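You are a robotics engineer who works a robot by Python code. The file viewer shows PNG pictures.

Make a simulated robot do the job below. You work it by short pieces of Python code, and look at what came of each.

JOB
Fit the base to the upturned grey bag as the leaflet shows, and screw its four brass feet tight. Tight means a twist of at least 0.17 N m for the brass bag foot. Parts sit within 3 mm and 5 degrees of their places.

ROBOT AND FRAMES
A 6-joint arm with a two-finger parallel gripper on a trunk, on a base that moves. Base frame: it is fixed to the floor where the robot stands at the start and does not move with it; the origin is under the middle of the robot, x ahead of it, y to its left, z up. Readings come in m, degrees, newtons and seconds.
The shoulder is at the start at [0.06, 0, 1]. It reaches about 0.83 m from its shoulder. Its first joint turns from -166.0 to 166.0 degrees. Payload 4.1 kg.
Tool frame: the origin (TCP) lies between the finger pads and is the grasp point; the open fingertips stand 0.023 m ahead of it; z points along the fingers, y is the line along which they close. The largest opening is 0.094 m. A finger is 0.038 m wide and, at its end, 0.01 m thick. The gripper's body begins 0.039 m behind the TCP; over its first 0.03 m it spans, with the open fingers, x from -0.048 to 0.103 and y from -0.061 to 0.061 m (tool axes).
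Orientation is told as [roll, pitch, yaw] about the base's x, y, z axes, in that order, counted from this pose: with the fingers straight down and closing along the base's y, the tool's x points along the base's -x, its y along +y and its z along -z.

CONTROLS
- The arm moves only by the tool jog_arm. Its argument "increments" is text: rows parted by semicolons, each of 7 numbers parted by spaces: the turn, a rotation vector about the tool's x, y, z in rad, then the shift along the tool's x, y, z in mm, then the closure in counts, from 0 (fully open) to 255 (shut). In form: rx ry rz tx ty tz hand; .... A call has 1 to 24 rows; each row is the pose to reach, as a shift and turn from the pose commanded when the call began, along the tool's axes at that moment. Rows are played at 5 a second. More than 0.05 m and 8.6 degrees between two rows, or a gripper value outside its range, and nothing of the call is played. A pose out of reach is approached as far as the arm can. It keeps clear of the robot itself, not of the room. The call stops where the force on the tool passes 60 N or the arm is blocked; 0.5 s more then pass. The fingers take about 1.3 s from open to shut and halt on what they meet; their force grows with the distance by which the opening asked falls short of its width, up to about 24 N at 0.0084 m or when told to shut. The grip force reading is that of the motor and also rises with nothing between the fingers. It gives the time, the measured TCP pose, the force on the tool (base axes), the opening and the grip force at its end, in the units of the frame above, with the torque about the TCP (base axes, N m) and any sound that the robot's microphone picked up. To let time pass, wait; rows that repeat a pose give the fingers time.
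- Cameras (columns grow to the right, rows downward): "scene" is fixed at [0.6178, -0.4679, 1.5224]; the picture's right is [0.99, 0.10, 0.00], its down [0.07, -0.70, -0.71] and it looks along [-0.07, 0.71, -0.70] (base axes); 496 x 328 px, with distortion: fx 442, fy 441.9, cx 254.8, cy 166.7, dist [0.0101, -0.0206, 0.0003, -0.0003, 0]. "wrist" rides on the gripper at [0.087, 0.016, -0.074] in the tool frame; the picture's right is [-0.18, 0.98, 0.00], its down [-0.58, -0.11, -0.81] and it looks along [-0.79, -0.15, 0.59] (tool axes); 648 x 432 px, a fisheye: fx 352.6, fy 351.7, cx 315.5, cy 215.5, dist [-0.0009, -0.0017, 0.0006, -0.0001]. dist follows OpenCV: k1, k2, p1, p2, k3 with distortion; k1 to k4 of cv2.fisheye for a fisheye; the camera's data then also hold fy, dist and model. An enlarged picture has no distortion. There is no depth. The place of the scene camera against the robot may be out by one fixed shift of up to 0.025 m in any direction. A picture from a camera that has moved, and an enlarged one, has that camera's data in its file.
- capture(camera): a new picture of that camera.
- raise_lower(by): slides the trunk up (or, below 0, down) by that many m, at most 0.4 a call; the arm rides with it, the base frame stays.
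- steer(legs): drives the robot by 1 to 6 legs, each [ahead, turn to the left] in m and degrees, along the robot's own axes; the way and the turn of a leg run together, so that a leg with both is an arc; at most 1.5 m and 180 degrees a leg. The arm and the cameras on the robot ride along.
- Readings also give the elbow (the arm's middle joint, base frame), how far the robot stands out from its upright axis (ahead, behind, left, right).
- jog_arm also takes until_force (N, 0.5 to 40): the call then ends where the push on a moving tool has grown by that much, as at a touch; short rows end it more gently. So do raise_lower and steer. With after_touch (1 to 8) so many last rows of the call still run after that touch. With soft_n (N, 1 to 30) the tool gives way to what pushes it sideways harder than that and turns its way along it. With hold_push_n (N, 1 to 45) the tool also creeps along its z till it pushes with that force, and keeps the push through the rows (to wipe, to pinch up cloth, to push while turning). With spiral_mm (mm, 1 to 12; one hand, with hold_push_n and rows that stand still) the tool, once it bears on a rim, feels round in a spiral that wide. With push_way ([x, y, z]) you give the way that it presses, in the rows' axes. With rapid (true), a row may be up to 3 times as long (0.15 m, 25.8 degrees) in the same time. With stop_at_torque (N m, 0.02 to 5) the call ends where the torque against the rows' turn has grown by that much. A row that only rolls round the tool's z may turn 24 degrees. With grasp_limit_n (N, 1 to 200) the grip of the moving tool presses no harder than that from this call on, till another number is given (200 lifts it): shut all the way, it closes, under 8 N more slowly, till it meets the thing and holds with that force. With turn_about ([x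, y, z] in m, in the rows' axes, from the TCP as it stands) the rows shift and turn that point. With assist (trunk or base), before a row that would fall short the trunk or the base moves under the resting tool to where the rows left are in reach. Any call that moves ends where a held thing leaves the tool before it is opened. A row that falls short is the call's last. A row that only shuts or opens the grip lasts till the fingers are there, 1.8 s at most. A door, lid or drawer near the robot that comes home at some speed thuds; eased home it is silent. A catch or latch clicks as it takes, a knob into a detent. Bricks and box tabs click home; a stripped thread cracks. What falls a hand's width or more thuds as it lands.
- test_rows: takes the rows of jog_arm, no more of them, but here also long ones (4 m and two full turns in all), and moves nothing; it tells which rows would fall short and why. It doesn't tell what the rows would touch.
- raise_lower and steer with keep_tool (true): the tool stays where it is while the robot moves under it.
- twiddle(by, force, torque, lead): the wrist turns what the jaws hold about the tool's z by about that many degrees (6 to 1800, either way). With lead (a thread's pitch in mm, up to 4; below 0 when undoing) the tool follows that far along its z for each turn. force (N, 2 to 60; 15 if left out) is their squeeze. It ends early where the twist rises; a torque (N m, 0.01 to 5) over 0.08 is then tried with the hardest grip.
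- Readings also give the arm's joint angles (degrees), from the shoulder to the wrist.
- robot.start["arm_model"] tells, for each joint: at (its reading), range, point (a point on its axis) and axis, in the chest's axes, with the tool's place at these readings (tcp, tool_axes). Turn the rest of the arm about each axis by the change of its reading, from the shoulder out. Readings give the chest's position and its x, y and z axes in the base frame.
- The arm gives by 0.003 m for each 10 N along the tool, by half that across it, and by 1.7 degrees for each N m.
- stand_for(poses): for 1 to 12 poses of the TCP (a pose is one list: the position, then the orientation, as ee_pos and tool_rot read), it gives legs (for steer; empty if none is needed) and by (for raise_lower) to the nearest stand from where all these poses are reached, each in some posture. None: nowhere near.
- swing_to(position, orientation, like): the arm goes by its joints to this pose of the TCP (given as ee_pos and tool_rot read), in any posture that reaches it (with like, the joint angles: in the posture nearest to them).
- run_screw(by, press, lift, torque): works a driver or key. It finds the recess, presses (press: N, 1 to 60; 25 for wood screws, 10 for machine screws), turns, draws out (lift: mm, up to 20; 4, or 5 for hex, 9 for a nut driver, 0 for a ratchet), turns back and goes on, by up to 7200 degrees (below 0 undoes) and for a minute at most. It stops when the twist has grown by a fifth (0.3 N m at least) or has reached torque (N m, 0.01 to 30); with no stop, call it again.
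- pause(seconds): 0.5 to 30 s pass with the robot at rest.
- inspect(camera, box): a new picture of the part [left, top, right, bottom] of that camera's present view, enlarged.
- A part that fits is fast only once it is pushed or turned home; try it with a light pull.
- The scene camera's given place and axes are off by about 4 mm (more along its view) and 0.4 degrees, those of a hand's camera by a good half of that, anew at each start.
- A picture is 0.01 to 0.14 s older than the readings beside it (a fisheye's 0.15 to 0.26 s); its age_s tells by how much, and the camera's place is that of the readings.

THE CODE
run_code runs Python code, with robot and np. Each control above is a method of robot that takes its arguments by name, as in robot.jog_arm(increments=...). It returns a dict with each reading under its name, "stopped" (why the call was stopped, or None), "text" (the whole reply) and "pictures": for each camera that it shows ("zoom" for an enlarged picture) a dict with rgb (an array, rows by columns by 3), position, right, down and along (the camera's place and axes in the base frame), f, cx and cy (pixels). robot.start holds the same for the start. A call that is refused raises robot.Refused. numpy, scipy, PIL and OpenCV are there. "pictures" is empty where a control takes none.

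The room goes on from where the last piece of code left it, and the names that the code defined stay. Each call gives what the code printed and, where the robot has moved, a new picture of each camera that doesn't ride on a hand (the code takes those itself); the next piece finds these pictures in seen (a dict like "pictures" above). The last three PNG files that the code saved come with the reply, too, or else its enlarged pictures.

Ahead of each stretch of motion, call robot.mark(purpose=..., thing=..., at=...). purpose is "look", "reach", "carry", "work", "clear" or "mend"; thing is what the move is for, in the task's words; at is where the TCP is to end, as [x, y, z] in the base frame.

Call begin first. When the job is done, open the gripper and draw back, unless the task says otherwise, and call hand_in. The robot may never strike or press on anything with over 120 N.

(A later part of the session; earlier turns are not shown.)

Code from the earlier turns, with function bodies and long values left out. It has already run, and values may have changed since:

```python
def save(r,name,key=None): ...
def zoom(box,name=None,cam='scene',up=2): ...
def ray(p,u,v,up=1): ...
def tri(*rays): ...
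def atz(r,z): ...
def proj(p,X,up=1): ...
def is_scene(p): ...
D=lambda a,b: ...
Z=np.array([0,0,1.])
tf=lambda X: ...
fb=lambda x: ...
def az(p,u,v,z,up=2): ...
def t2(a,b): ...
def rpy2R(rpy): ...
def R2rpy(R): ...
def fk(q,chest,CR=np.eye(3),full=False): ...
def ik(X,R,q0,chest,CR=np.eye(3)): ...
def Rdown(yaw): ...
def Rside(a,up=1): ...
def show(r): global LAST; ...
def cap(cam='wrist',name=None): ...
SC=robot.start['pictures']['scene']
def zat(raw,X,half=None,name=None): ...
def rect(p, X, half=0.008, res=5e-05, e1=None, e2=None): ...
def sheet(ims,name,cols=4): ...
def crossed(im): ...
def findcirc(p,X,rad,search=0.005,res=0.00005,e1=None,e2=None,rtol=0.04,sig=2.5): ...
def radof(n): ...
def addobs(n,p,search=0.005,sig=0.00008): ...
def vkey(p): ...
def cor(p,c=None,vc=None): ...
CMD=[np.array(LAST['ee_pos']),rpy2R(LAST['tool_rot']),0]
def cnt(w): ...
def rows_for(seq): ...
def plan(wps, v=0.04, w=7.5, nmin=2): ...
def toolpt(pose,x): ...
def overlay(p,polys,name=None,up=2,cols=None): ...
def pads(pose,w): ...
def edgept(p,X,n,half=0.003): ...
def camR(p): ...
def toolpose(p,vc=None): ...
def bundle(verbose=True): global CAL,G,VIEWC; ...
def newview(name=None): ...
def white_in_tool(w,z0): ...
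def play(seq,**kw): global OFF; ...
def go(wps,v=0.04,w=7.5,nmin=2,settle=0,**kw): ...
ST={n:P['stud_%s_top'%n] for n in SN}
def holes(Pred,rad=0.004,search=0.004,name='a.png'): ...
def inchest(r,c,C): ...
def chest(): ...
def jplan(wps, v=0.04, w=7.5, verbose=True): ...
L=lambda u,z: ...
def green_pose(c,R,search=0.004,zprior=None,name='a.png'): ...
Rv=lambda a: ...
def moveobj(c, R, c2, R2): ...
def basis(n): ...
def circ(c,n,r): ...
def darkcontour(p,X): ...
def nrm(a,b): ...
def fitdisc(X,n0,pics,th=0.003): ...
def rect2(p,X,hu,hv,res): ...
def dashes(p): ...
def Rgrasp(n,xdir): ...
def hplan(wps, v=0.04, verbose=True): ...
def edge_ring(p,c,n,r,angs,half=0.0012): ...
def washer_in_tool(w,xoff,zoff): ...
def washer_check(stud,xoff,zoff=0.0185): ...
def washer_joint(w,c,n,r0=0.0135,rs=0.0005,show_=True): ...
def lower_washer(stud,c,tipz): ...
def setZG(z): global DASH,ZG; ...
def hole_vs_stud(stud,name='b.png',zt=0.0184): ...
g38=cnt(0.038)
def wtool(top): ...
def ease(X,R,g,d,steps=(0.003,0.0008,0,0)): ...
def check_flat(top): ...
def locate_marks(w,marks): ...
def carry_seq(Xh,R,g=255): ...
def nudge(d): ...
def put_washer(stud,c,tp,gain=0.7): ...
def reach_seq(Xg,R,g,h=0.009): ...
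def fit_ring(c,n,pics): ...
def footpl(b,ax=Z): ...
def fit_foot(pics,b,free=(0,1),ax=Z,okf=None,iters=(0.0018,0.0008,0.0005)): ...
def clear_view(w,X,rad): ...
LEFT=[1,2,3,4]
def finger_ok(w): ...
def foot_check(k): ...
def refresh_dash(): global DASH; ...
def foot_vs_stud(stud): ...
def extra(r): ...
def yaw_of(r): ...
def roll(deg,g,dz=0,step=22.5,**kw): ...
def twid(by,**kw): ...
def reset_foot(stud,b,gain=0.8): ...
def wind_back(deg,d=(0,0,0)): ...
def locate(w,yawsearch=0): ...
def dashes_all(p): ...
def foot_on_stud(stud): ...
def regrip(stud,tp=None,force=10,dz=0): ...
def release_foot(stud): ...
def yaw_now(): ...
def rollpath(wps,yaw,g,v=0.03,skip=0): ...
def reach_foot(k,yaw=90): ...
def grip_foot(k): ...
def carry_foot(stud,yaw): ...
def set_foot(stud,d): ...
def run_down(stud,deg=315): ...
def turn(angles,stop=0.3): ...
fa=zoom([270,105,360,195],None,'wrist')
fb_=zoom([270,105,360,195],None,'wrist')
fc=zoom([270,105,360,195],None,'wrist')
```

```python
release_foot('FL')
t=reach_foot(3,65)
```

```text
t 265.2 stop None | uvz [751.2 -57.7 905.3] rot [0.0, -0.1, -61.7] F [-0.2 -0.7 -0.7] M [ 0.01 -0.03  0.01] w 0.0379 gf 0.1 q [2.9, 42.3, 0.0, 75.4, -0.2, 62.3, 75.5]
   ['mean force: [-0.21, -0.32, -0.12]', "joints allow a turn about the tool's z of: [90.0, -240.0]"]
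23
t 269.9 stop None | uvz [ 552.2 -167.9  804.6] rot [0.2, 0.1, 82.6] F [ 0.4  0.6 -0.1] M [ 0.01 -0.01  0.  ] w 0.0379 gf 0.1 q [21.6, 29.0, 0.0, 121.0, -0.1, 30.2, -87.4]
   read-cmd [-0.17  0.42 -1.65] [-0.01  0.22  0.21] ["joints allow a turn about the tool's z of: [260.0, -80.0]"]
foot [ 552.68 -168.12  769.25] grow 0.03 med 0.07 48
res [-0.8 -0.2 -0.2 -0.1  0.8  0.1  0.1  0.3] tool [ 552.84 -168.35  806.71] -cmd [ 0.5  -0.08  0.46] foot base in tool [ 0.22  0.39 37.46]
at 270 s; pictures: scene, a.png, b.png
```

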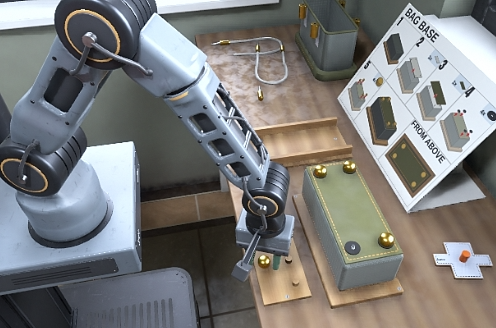

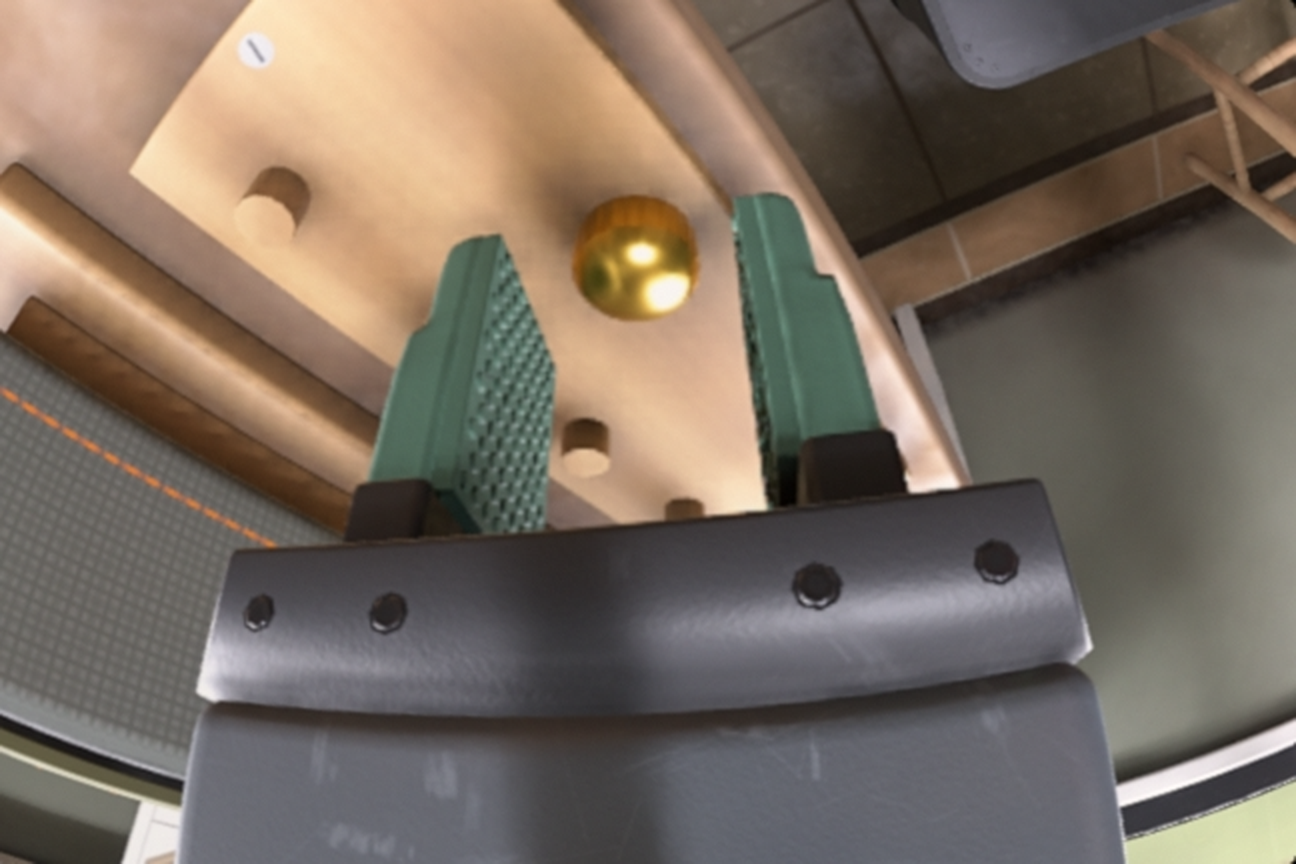

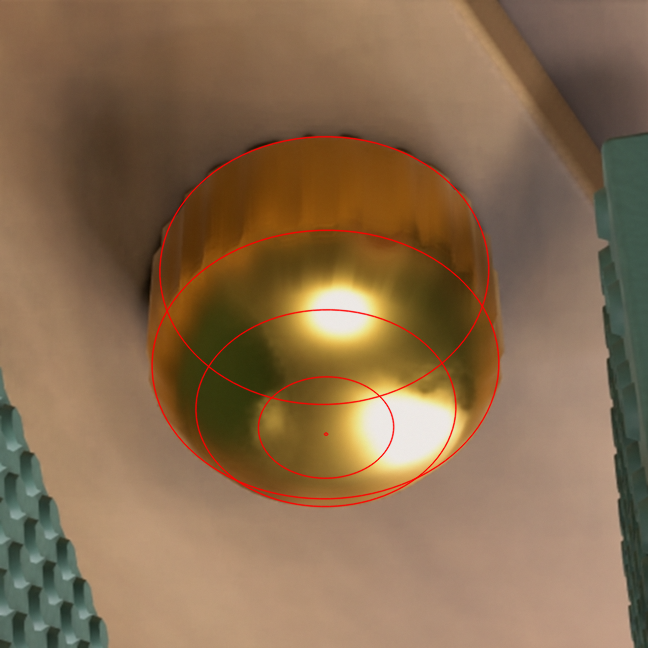

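```python
FTL=grip_foot(3);assert np.linalg.norm(FTL-[0,0,0.025])<0.0015
LEFT.remove(3);refresh_dash()
b,tp=carry_foot('NR',131)
```

```text
t 271.1 stop None | uvz [ 551.8 -170.1  792.6] rot [0.2, 0.1, 82.5] F [-0.9 -0.   0.4] M [-0.01 -0.01  0.02] w 0.0379 gf 0.0 q [21.7, 30.8, 0.0, 120.9, -0.1, 28.5, -87.5]
   read-cmd [-0.57 -1.87 -1.65] [-0.01  0.22  0.11] ["joints allow a turn about the tool's z of: [260.0, -80.0]"]
t 272.0 stop None | uvz [ 551.7 -170.   792.5] rot [0.1, 0.1, 82.6] F [-0.3 -0.7  0.4] M [-0.03  0.01 -0.03] w 0.0235 gf 18.0 q [21.7, 30.8, 0.0, 120.9, -0.1, 28.4, -87.5]
   read-cmd [-0.63 -1.74 -1.75] [-0.05  0.13  0.21] ['mean force: [0.15, 0.04, 0.22]', "joints allow a turn about the tool's z of: [260.0, -80.0]"]
foot [ 552.37 -169.82  769.25] grow -0.2 med 0.05 27
res [-0.8  0.7  0.4 -0.5  0.4  0. ] tool [ 551.99 -169.03  794.21] -cmd [-0.34 -0.76 -0.04] foot base in tool [-0.8  -0.1  24.96]
panel moved [-0. -0. -0.] 79
15 every row is in reach
t 275.1 stop None | uvz [ 691.1 -239.6  912.4] rot [0.3, -0.3, 148.3] F [ 0.5  0.4 -0.7] M [ 0.02 -0.01 -0.01] w 0.0234 gf 17.9 q [23.0, 39.2, 0.0, 79.5, -0.1, 61.7, -154.5]
   read-cmd [ 0.76 -0.94 -1.69] [ 0.03  0.42 -0.08] ["joints allow a turn about the tool's z of: [320.0, -10.0]"]
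stitches 25 rms 0.3 lag yaw 0.1 tool [ 691.33 -239.03  913.71] -cmd [ 1.02 -0.33 -0.38] z axis [-0.0095  0.0023 -1.    ]
foot [ 690.61 -238.34  888.76] grow 0.08 med 0.04 25
foot base - stud top [ 0.75 -0.31  1.62] shift in hand [0.   0.04 0.  ]
at 275 s; pictures: scene, a.png, b.png
```

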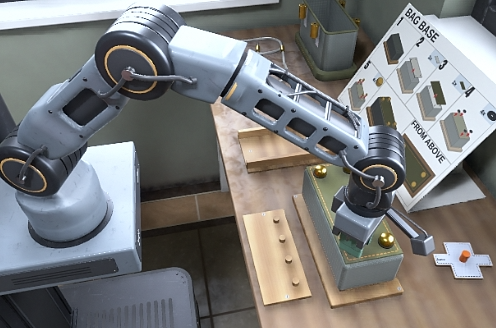

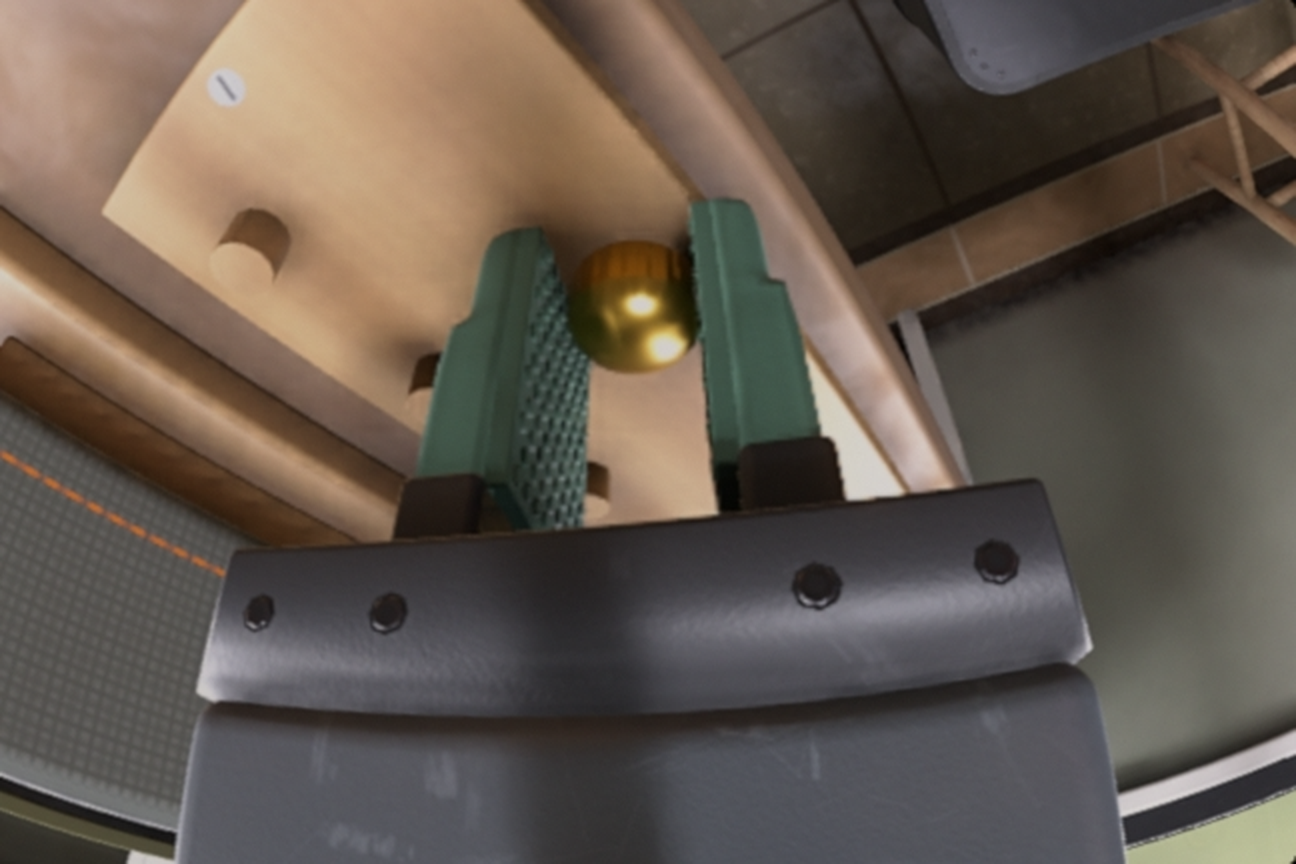

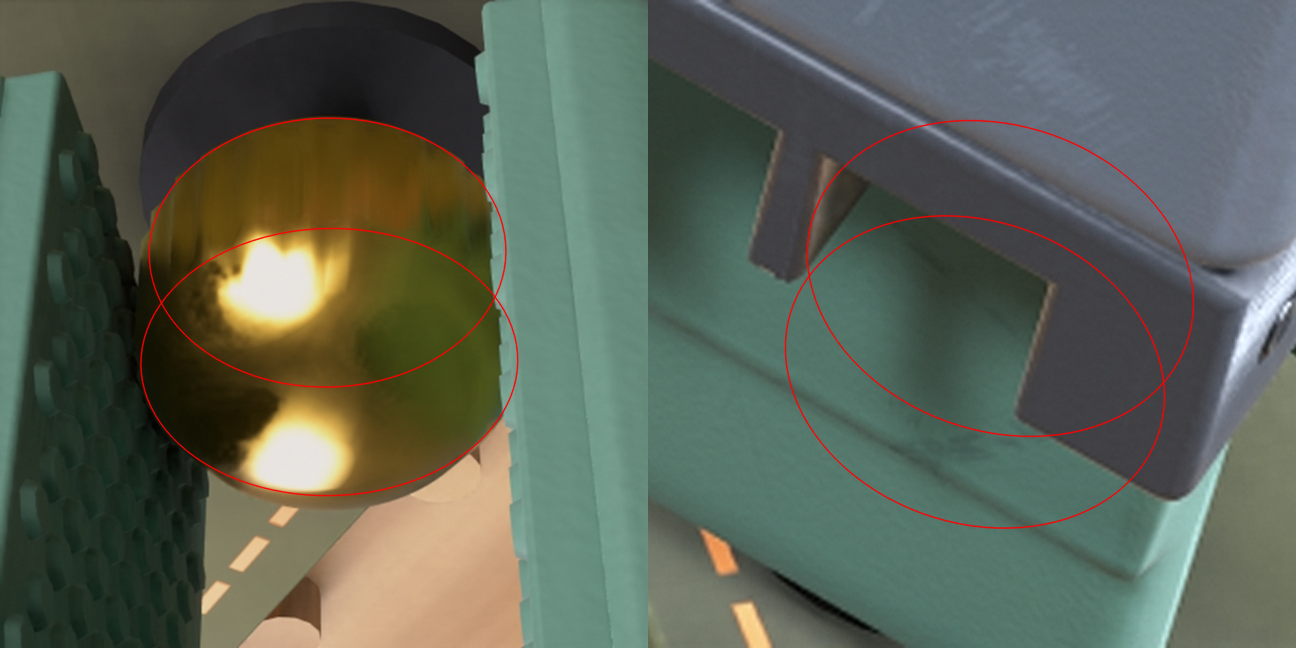

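```python
b,tp=set_foot('NR',(-0.55,0.12))
```

```text
t 276.8 stop stopped in row 6: the force on the tool changed by as much as was asked; the commanded pose now lies on the row's line, as far along as the tool got | uvz [ 690.4 -238.9  908.3] rot [0.2, -0.3, 148.3] F [0.7 0.5 0.7] M [ 0.02 -0.03 -0.04] w 0.0234 gf 18.0 q [23.0, 39.3, 0.0, 79.9, -0.1, 61.1, -154.5]
["joints allow a turn about the tool's z of: [320.0, -10.0]", "stopped in row 6: the force on the tool changed by as much as was asked; the commanded pose now lies on the row's line, as far along as the tool got"]
   cmd now [ 689.7577 -238.5793  910.0015]
stitches 24 rms 0.31 lag yaw 0.0 tool [ 690.53 -238.38  909.5 ] -cmd [ 0.77  0.2  -0.5 ] z axis [-0.0071  0.0019 -1.    ]
foot [ 689.91 -237.76  884.55] grow 0.03 med 0.04 26
foot base - stud top [ 0.06  0.27 -2.58] shift in hand [ 0.09  0.06 -0.  ]
at 277 s; pictures: scene, b.png
```

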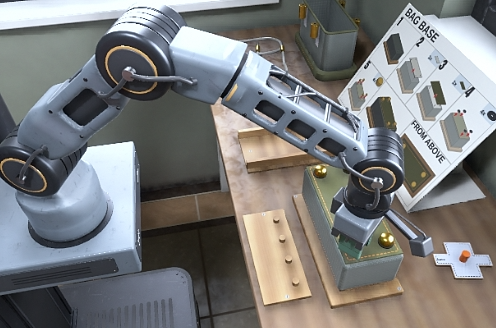

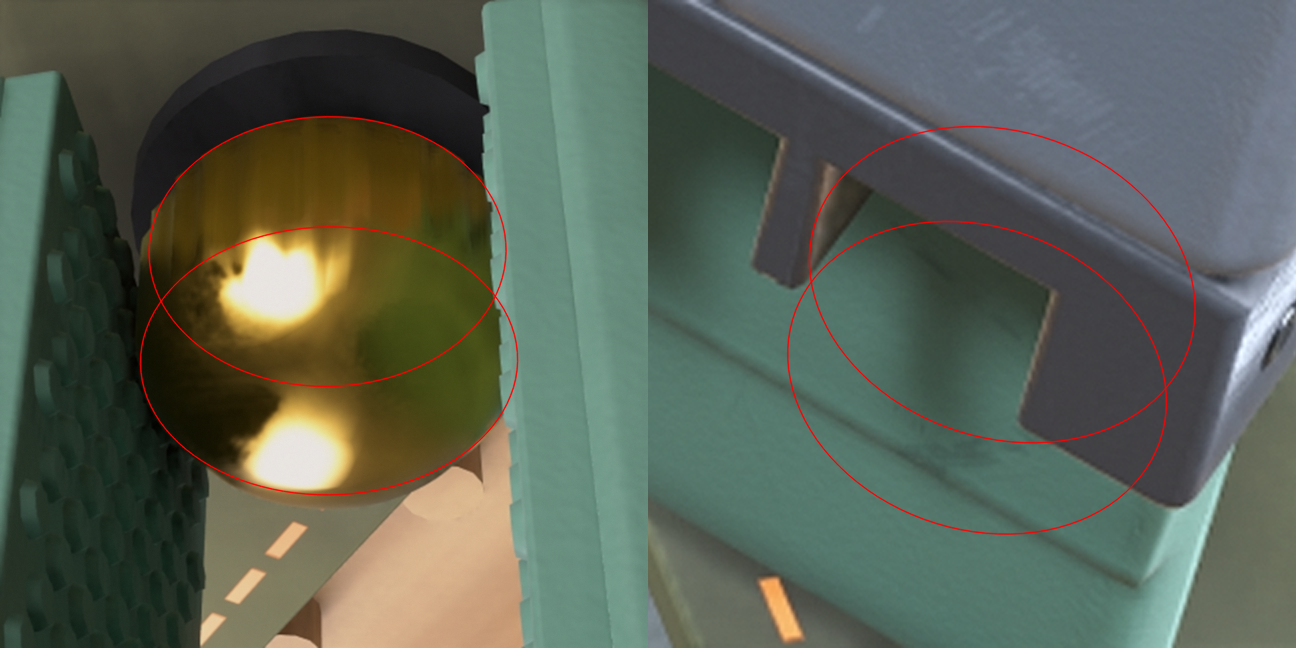

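```python
stud='NR';deg=315
robot.mark(purpose='work',thing='brass foot',at=list(np.r_[ST[stud][:2],0.9058]))
try: r=roll(deg,255,hold_push_n=4,stop_at_torque=0.15,turn_about=[-0.0006,0,0])
except robot.Refused as e: print(e);r=roll(deg,255,hold_push_n=4,stop_at_torque=0.15)
assert not r['stopped']
wind_back(deg,(0,0,1.6));b,tp=foot_on_stud(stud);assert 0.8832<b[2]<0.8843
CMD[0]=tp[0].copy()
for i in range(3):
    if i==0: regrip(stud,tp,dz=float(np.clip((b[2]+0.0252-tp[0][2])*1e3,-1,1)))
    else: regrip(stud)
    r=roll(deg,255,dz=deg/360,stop_at_torque=0.1);assert not r['stopped']
    wind_back(deg if i<2 else 247.5);b,tp=foot_on_stud(stud)
    if b[2]<0.8817: break
```

```text
t 280.3 stop None | uvz [ 690.2 -238.5  906.7] rot [0.0, -0.1, -166.8] F [1.3 0.4 2.5] M [-0.01  0.    0.02] w 0.0234 gf 17.5 q [23.0, 39.3, 0.0, 80.2, 0.1, 60.7, 160.5]
   ["joints allow a turn about the tool's z of: [10.0, -330.0]"]
   rolled 315.0
t 284.5 stop None | uvz [ 689.9 -239.   907. ] rot [0.0, 0.0, 148.5] F [ 0.1 -1.  -0.4] M [-0.02 -0.    0.02] w 0.0321 gf 0.1 q [23.0, 39.2, 0.0, 80.3, -0.1, 60.6, -154.7]
   ['mean force: [-0.07, 0.08, -0.34]', "joints allow a turn about the tool's z of: [320.0, -10.0]"]
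stitches 25 rms 0.28 lag yaw 0.2 tool [ 690.53 -238.43  909.01] -cmd [ 0.77  0.15 -2.59] z axis [-0.0032  0.0007 -1.    ]
foot [ 689.85 -238.03  884.  ] grow 0.09 med 0.11 48
foot base z 884.0 in tool [-0.68  0.19 25.01]
t 285.7 stop None | uvz [ 689.9 -238.9  906.7] rot [0.0, 0.0, 148.4] F [0.  0.4 0.6] M [ 0.02 -0.02  0.01] w 0.0227 gf 9.6 q [23.0, 39.2, 0.0, 80.3, -0.1, 60.5, -154.7]
   read-cmd [-0.15 -0.71 -2.5 ] [0.   0.   0.01] ["joints allow a turn about the tool's z of: [320.0, -10.0]"]
t 289.0 stop None | uvz [ 690.1 -238.5  906.2] rot [0.0, -0.2, -166.5] F [-0.1  0.6  0.3] M [ 0.03 -0.03  0.05] w 0.0223 gf 8.5 q [22.9, 39.4, 0.0, 80.2, 0.0, 60.7, 160.3]
   ["joints allow a turn about the tool's z of: [10.0, -330.0]"]
   rolled 315.0
t 293.1 stop None | uvz [ 689.8 -238.3  906. ] rot [0.2, -0.1, 148.6] F [ 0.3 -0.3  0.1] M [ 0.01 -0.    0.02] w 0.0325 gf 0.1 q [22.9, 39.3, 0.0, 80.3, -0.2, 60.5, -154.7]
   ['mean force: [0.11, 0.38, -0.02]', "joints allow a turn about the tool's z of: [320.0, -10.0]"]
stitches 27 rms 0.3 lag yaw -1.8 tool [ 690.72 -238.01  907.22] -cmd [ 0.62  0.15 -1.11] z axis [-0.0065 -0.0005 -1.    ]
foot [ 689.85 -238.03  883.09] grow 0.07 med 0.11 48
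foot base z 883.09 in tool [-0.45  0.55 24.14]
t 294.1 stop None | uvz [ 691.2 -237.9  906.1] rot [0.1, -0.1, 148.5] F [ 0.3 -0.4  0.1] M [ 0.01 -0.01  0.04] w 0.0233 gf 9.5 q [22.9, 39.3, 0.0, 80.3, -0.2, 60.6, -154.6]
   read-cmd [ 1.09  0.27 -2.23] [0.01 0.14 0.11] ['mean force: [-0.27, -0.41, 0.13]', "joints allow a turn about the tool's z of: [320.0, -10.0]"]
t 297.3 stop None | uvz [ 689.7 -237.4  907.1] rot [-0.1, -0.1, -166.6] F [ 0.4 -0.2  0.9] M [0.03 0.01 0.03] w 0.0234 gf 10.2 q [23.0, 39.3, 0.0, 80.4, 0.1, 60.4, 160.2]
   ["joints allow a turn about the tool's z of: [10.0, -330.0]"]
   rolled 314.8
t 301.3 stop None | uvz [ 690.3 -237.9  904.1] rot [0.2, 0.1, 148.7] F [-0.2 -0.  -0.5] M [-0.01  0.03 -0.01] w 0.0323 gf 0.0 q [23.0, 39.3, 0.0, 80.5, -0.1, 60.2, -154.9]
   ['mean force: [0.42, 0.21, 0.2]', "joints allow a turn about the tool's z of: [320.0, -10.0]"]
stitches 26 rms 0.34 lag yaw -0.8 tool [ 690.08 -238.36  906.51] -cmd [-0.02 -0.2  -0.95] z axis [-0.0035 -0.0004 -1.    ]
foot [ 689.85 -238.03  882.18] grow 0.06 med 0.12 48
foot base z 882.18 in tool [-0.35 -0.11 24.32]
t 302.5 stop None | uvz [ 690.6 -237.7  904. ] rot [0.2, 0.1, 148.6] F [ 0.5 -0.5 -0.2] M [ 0.02 -0.02 -0.01] w 0.0235 gf 9.2 q [23.0, 39.3, 0.0, 80.5, -0.1, 60.2, -154.8]
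   read-cmd [ 0.52  0.44 -3.45] [-0.21  0.08  0.21] ['mean force: [0.16, 0.11, -0.13]', "joints allow a turn about the tool's z of: [320.0, -10.0]"]
t 305.8 stop None | uvz [ 689.1 -236.8  904.6] rot [-0.2, -0.1, -166.7] F [-0.1 -0.2  0.5] M [0.03 0.02 0.05] w 0.0235 gf 8.7 q [23.0, 39.5, 0.0, 80.4, 0.1, 60.3, 160.4]
   ["joints allow a turn about the tool's z of: [10.0, -330.0]"]
   rolled 315.2
t 309.1 stop None | uvz [ 689.9 -237.5  905.6] rot [0.1, 0.1, 81.4] F [ 0.2 -0.1  0.2] M [ 0.   -0.03 -0.01] w 0.0324 gf 0.1 q [23.0, 39.3, 0.0, 80.6, -0.1, 60.2, -87.6]
   ['mean force: [0.16, 0.18, -0.27]', "joints allow a turn about the tool's z of: [260.0, -80.0]"]
stitches 10 rms 0.3 lag yaw -2.3 tool [ 689.7  -237.86  906.3 ] -cmd [-0.4   0.3  -0.28] z axis [ 0.0005  0.0005 -1.    ]
foot [ 689.85 -238.03  881.27] grow -0.03 med 0.13 48
foot base z 881.27 in tool [ 0.09 -0.21 25.03]
at 309 s; pictures: scene, b.png
```

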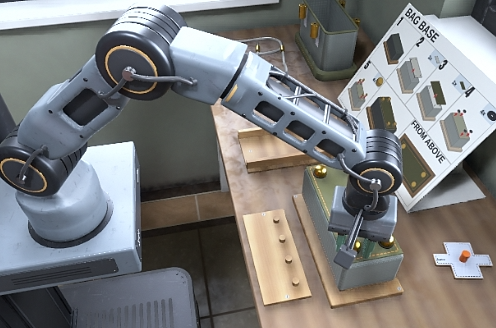

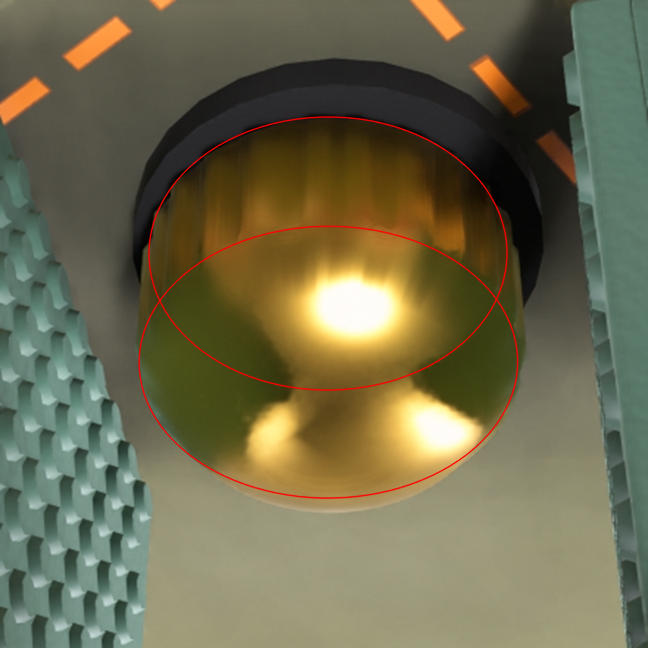

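```python
regrip('NR',force=200)
r=turn([15,37,59,81,102,120,134,144,151,157,162,166,170,173,176,178],0.35)
w=newview();fa=zoom([270,105,360,195],'a.png','wrist',1)
```

```text
t 309.9 stop None | uvz [ 690.  -237.5  905.4] rot [0.1, 0.0, 80.8] F [ 0.9 -0.5  0.4] M [ 0.01 -0.    0.02] w 0.0229 gf 24.0 q [23.0, 39.3, 0.0, 80.6, -0.1, 60.1, -87.0]
   read-cmd [-0.15  0.65 -1.18] [ 0.04  0.09 -0.09] ['mean force: [0.27, -0.08, 0.1]', "joints allow a turn about the tool's z of: [260.0, -80.0]"]
t 313.5 stop None | uvz [ 690.8 -237.   903.8] rot [-0.1, -0.3, -96.9] F [ 0.4 -0.7  0.3] M [ 0.02 -0.01  0.02] w 0.0229 gf 23.9 q [22.9, 39.4, 0.0, 80.5, -0.4, 60.2, 91.0]
   ["joints allow a turn about the tool's z of: [80.0, -260.0]"]
   rolled 178.0
at 313 s; pictures: scene, a.png
```

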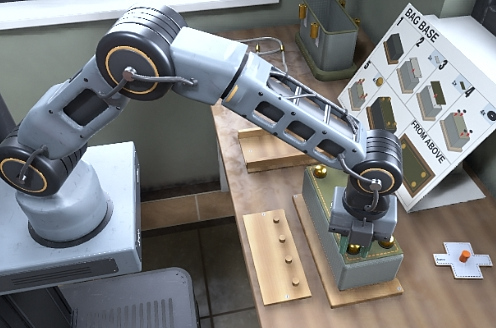

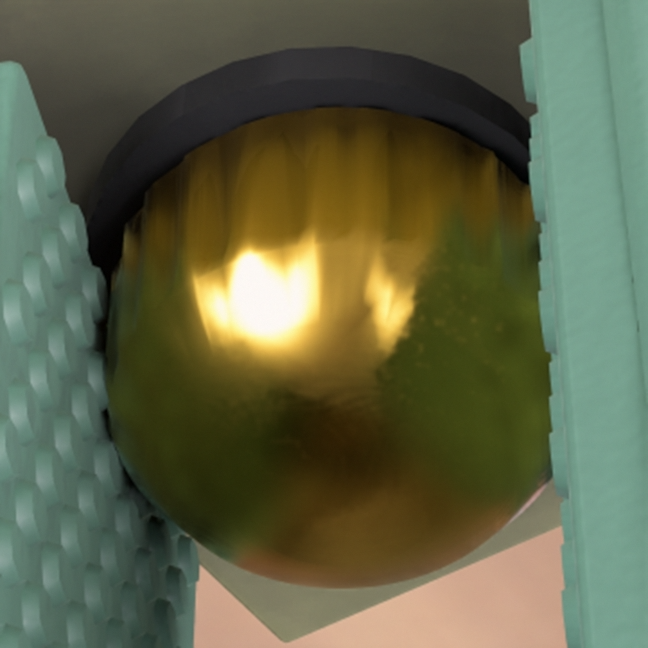

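```python
r=turn(list(np.arange(1,25)*2.9),0.22)
```

```text
t 317.3 stop stopped in row 10: the torque grew by the amount asked; the commanded pose is now the measured one | uvz [ 691.  -236.9  903.7] rot [-0.1, -0.4, -123.9] F [0.9 0.5 0.5] M [ 0.01  0.01 -0.06] w 0.0225 gf 24.1 q [22.9, 39.5, 0.0, 80.4, -0.3, 60.3, 117.7]
   ["joints allow a turn about the tool's z of: [50.0, -290.0]", 'stopped in row 10: the torque grew by the amount asked; the commanded pose is now the measured one']
   rolled 26.7
at 317 s; pictures: scene
```

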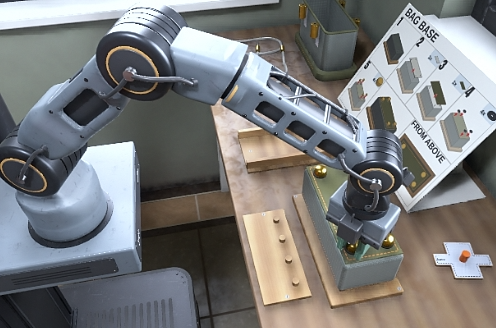

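```python
r=turn([1.5,3,4],0.5)
```

```text
t 318.5 stop None | uvz [ 691.1 -236.8  903.7] rot [0.0, -0.3, -127.1] F [-0.4 -0.8  0. ] M [ 0.03 -0.05  0.28] w 0.0225 gf 23.8 q [22.9, 39.5, 0.0, 80.4, -0.3, 60.3, 121.1]
   ["joints allow a turn about the tool's z of: [50.0, -290.0]"]
   rolled 3.4
at 319 s; pictures: scene
```

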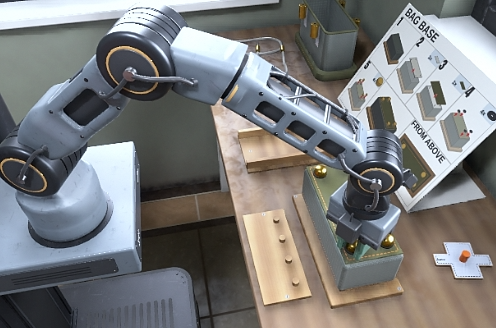

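```python
release_foot('NR')
c0=CMD[0].copy();Xg=np.r_[ST['FR'][:2],0.88066+0.0256];y0=yaw_now();print(y0)
robot.mark(purpose='reach',thing='brass foot',at=list(Xg))
seq=plan([(c0+Z*0.02,Rdown(y0+8),g38),((c0+Xg)/2+Z*0.031,Rdown(y0+25),g38),(Xg+Z*0.021,Rdown(y0+42),g38),(Xg+Z*0.007,Rdown(y0+48),g38)],v=0.02)+ease(Xg,Rdown(y0+48),g38,Z)
r=play(seq);b,tp=foot_on_stud('FR')
```

```text
t 319.3 stop None | uvz [ 691.1 -236.8  903.6] rot [-0.1, -0.3, -127.6] F [0.2 0.4 0. ] M [-0.01 -0.01  0.02] w 0.0384 gf 0.1 q [22.9, 39.5, 0.0, 80.4, -0.3, 60.3, 121.6]
   ['mean force: [-0.17, 0.16, 0.08]', "joints allow a turn about the tool's z of: [50.0, -290.0]"]
-144.9853554440238
t 321.8 stop None | uvz [ 750.1 -238.6  904.9] rot [-0.2, 0.1, -80.0] F [-0.1 -0.3 -0.2] M [-0.01 -0.01  0.02] w 0.0384 gf 0.1 q [20.7, 50.7, 0.0, 60.2, 0.1, 69.1, 76.0]
   read-cmd [ 0.2  -0.6  -1.36] [ 0.12  0.19 -0.4 ] ["joints allow a turn about the tool's z of: [90.0, -240.0]"]
stitches 22 rms 0.39 lag yaw 0.1 tool [ 750.04 -237.79  907.22] -cmd [0.17 0.22 0.96] z axis [-0.0014  0.0016 -1.    ]
foot [ 749.87 -238.02  880.4 ] grow 0.07 med 0.08 48
foot base z 880.4 in tool [-0.28 -0.1  26.82]
at 322 s; pictures: scene, b.png
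```

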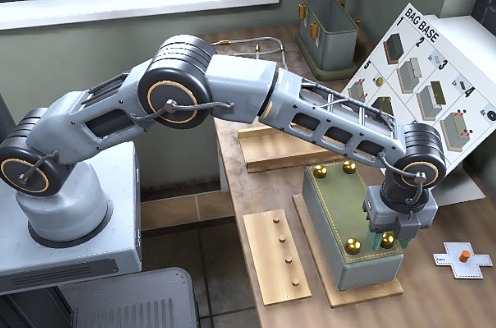

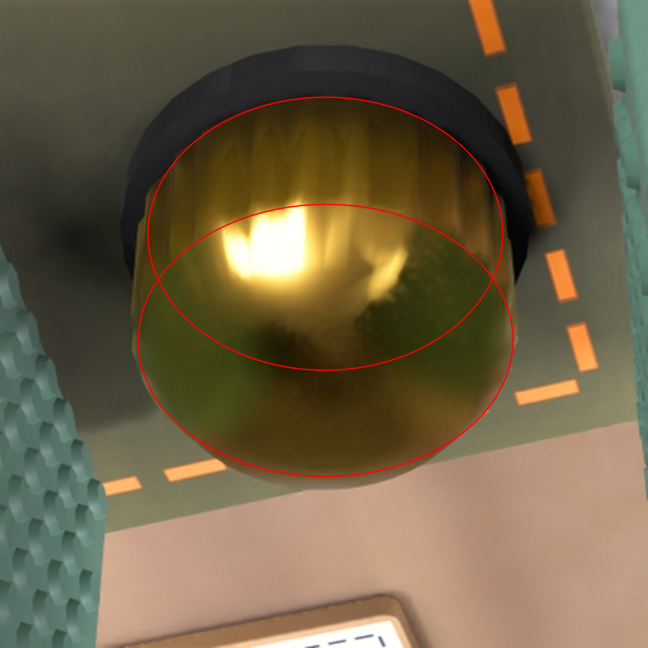

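```python
robot.mark(purpose='work',thing='brass foot',at=list(CMD[0]))
regrip('FR',force=200)
r=turn([2.9*i for i in range(1,20)],0.22)
print(r['text'])
```

```text
t 322.8 stop None | uvz [ 750.3 -239.1  906.4] rot [-0.2, 0.1, -79.9] F [-2.1  0.8  0. ] M [-0.01  0.1   0.07] w 0.0222 gf 24.3 q [20.7, 50.7, 0.0, 60.3, 0.1, 69.2, 76.0]
   read-cmd [ 0.46 -1.1   0.14] [ 0.12  0.19 -0.3 ] ['mean force: [-1.29, -0.06, -0.05]', "joints allow a turn about the tool's z of: [90.0, -240.0]"]
t 323.9 stop stopped in row 3: the torque grew by the amount asked; the commanded pose is now the measured one | uvz [ 750.3 -239.1  906.4] rot [-0.1, 0.1, -83.9] F [ 0.5 -0.1  0.3] M [-0.01  0.03  0.02] w 0.0221 gf 23.6 q [20.7, 50.6, 0.0, 60.4, 0.1, 69.1, 79.9]
   ["joints allow a turn about the tool's z of: [90.0, -250.0]", 'stopped in row 3: the torque grew by the amount asked; the commanded pose is now the measured one']
   rolled 3.9
clock: 323.9
ee_pos: [0.7875, -0.004, 0.9064]
tool_rot: [-0.1, 0.1, -83.9]
ft_force: [0.5, 0.0, 0.3]
wrist_torque: [-0.02, 0.02, 0.02]
gripper_width: 0.0221
grasp_force: 23.6
joint angles: [20.7, 50.6, 0.0, 60.4, 0.1, 69.1, 79.9]
elbow: [0.4602, 0.0204, 1.1681]
joints allow a turn about the tool's z of: [90.0, -250.0]
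trunk travel left (down, up): [-0.43, 0.16]
robot x, y, heading: [0.1418, 0.0184, 16.8]
stands out: [0.668, 0.255, 0.276, 0.268]
chest position: [0.1405, 0.0202, 1.0007]
chest axes: [[0.9577, 0.2878, 0.0], [-0.2878, 0.9577, 0.0], [0.0, 0.0, 1.0]]
stopped in row 3: the torque grew by the amount asked; the commanded pose is now the measured one
at 324 s; pictures: scene
```

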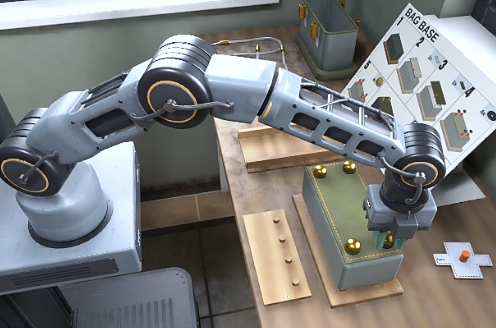

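```python
r=turn([1.5,3,4],0.5)
```

```text
t 325.1 stop None | uvz [ 750.4 -239.   906.4] rot [-0.1, 0.1, -87.3] F [-0.6 -0.1  0.8] M [0.04 0.04 0.24] w 0.0226 gf 24.3 q [20.7, 50.6, 0.0, 60.5, 0.1, 69.1, 83.2]
   ["joints allow a turn about the tool's z of: [80.0, -250.0]"]
   rolled 3.3
at 325 s; pictures: scene
```

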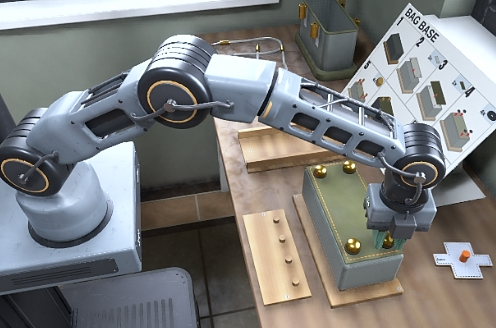

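```python
release_foot('FR')
Xe=fb([0.60,-0.27,1.06])
robot.mark(purpose='clear',thing='bag',at=list(Xe))
r=go([(CMD[0]+Z*0.04,None,g38),(Xe,None,0)])
zoom([285,145,420,305],'a.png')
```

```text
t 325.9 stop None | uvz [ 750.3 -239.   906.2] rot [0.0, 0.1, -87.7] F [ 0.   0.  -0.8] M [-0.01  0.    0.01] w 0.0377 gf 0.0 q [20.7, 50.6, 0.0, 60.5, 0.1, 69.0, 83.7]
   ['mean force: [0.24, 0.3, 0.21]', "joints allow a turn about the tool's z of: [80.0, -250.0]"]
t 328.0 stop None | uvz [ 600.4 -269.9 1057.9] rot [0.2, 0.1, -87.7] F [0.8 0.1 0.4] M [ 0.    0.   -0.02] w 0.0939 gf 0.0 q [30.9, 18.7, 0.0, 85.6, 0.1, 75.5, 73.5]
   read-cmd [ 0.38  0.08 -2.1 ] [-0.05 -0.19 -0.  ] ["joints allow a turn about the tool's z of: [90.0, -240.0]"]
at 328 s; pictures: scene, a.png
```

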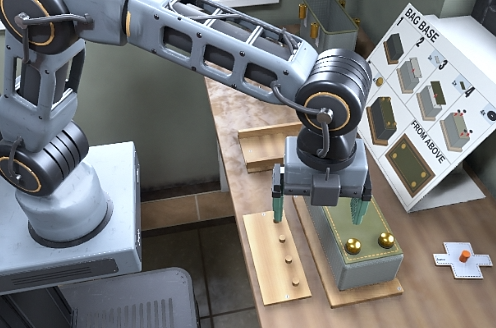

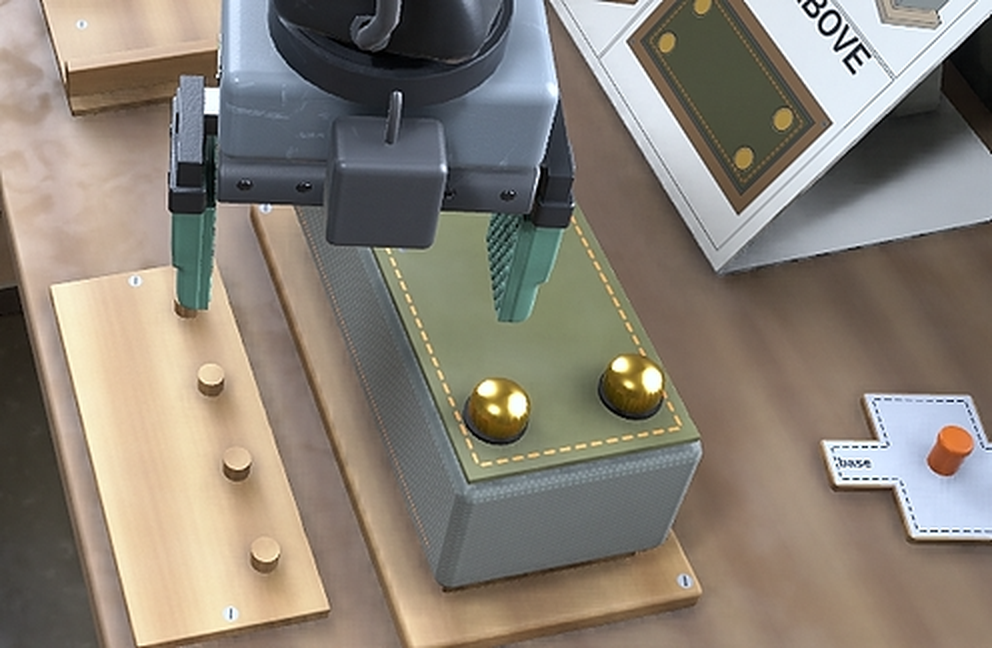

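```python
from PIL import Image
p=robot.capture(camera='wrist')['pictures']['wrist']
Image.fromarray(p['rgb']).resize((1296,864),Image.LANCZOS).save('w.png')
zoom([335,222,410,272],'a.png')
zoom([360,0,496,215],'b.png')
for n in ('NR','FR'):
    try:
        print(n, fit_foot([zat(SC,ST[n],12)],ST[n]-Z*0.0068,(2,)))
    except Exception as e: print(e)
```

```text
foot [ 689.85 -238.03  880.7 ] grow 0.03 med 0.05 48
NR [ 0.7295 -0.021   0.8807]
foot [ 749.87 -238.02  880.63] grow 0.04 med 0.08 48
FR [ 0.7867 -0.0031  0.8806]
at 328 s; pictures: w.png, a.png, b.png
```

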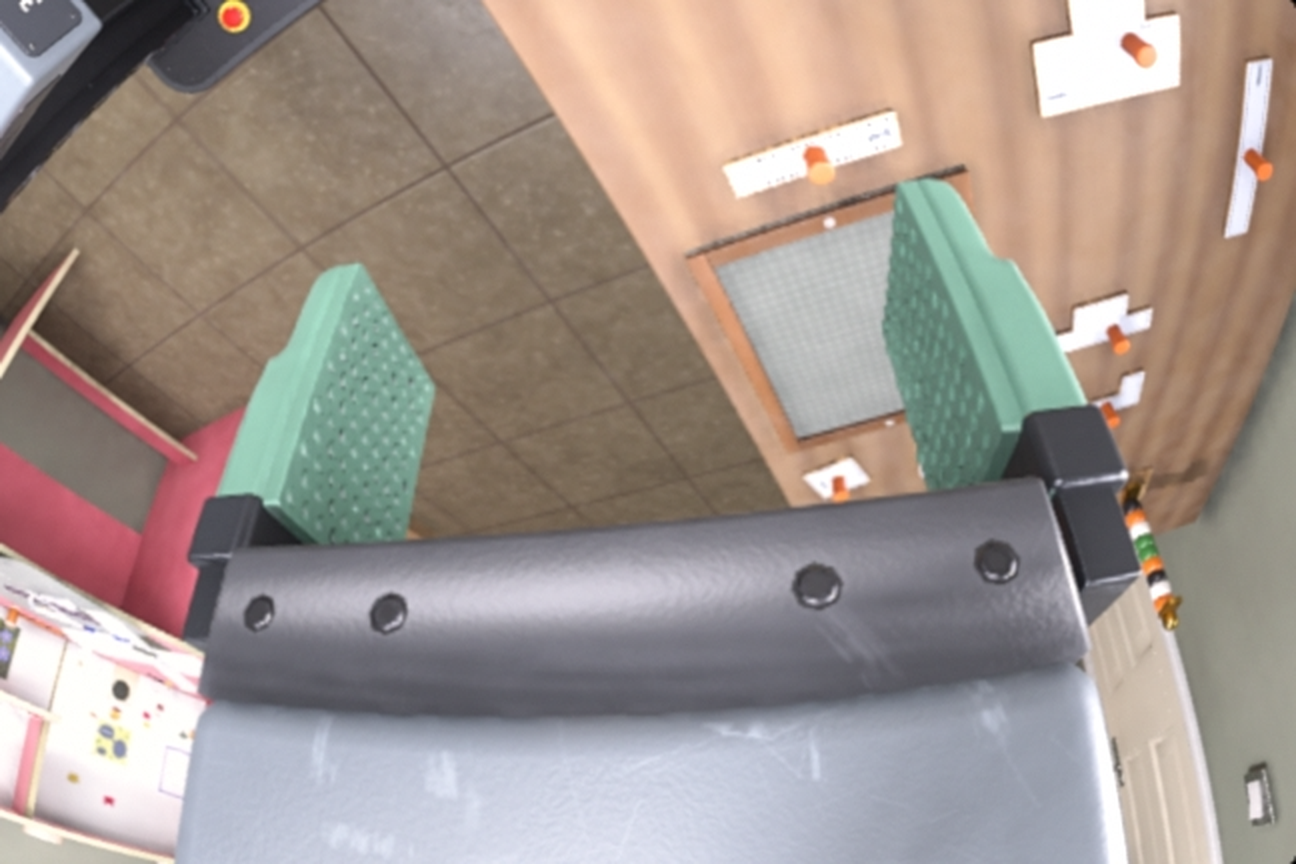

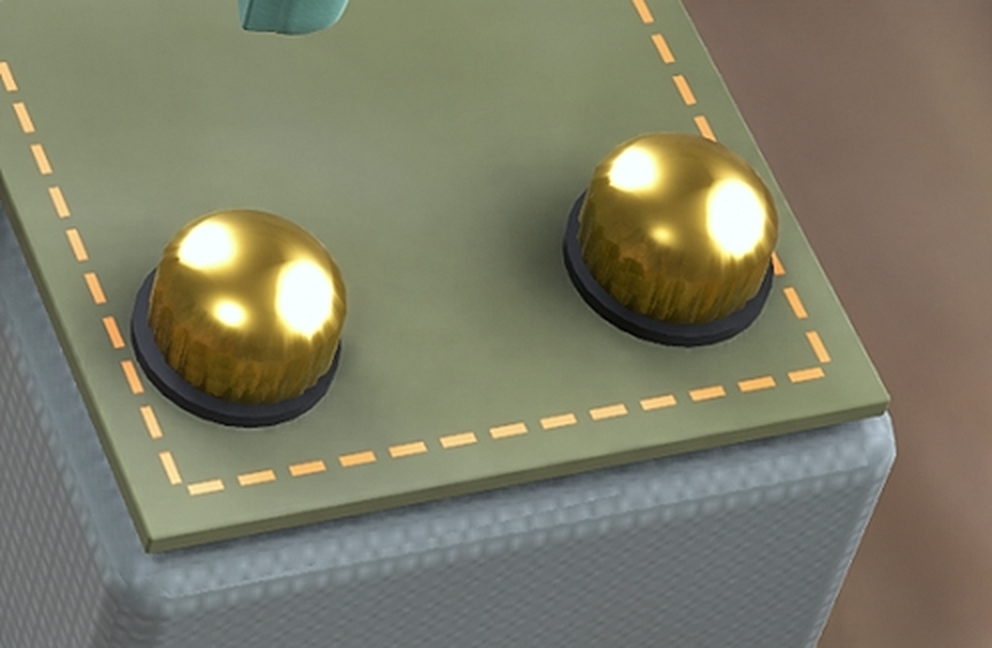

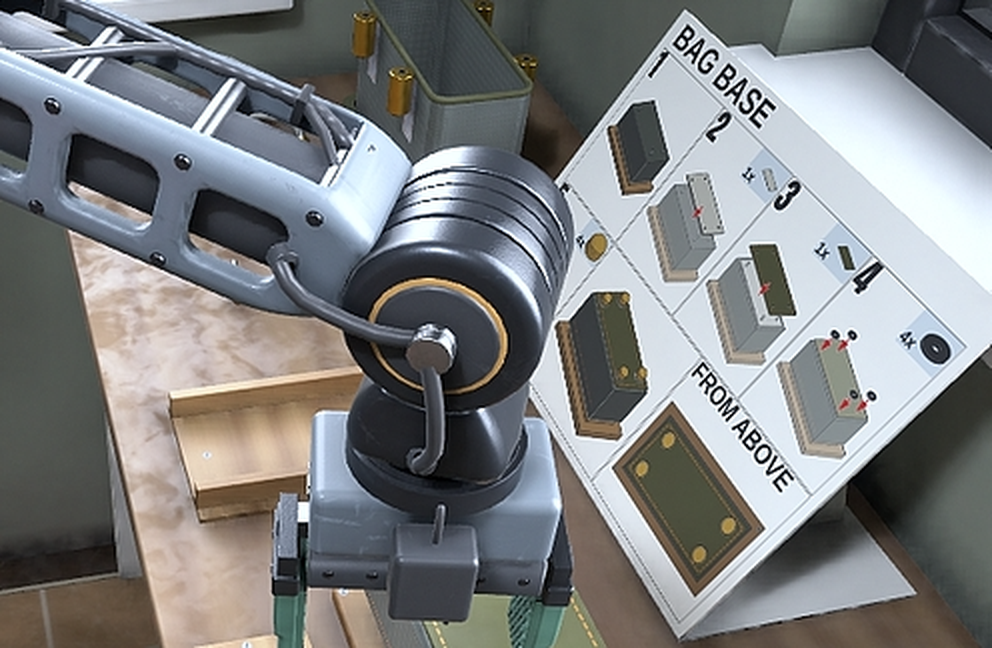

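Request:
hand_in()

```text
Handed in.
```

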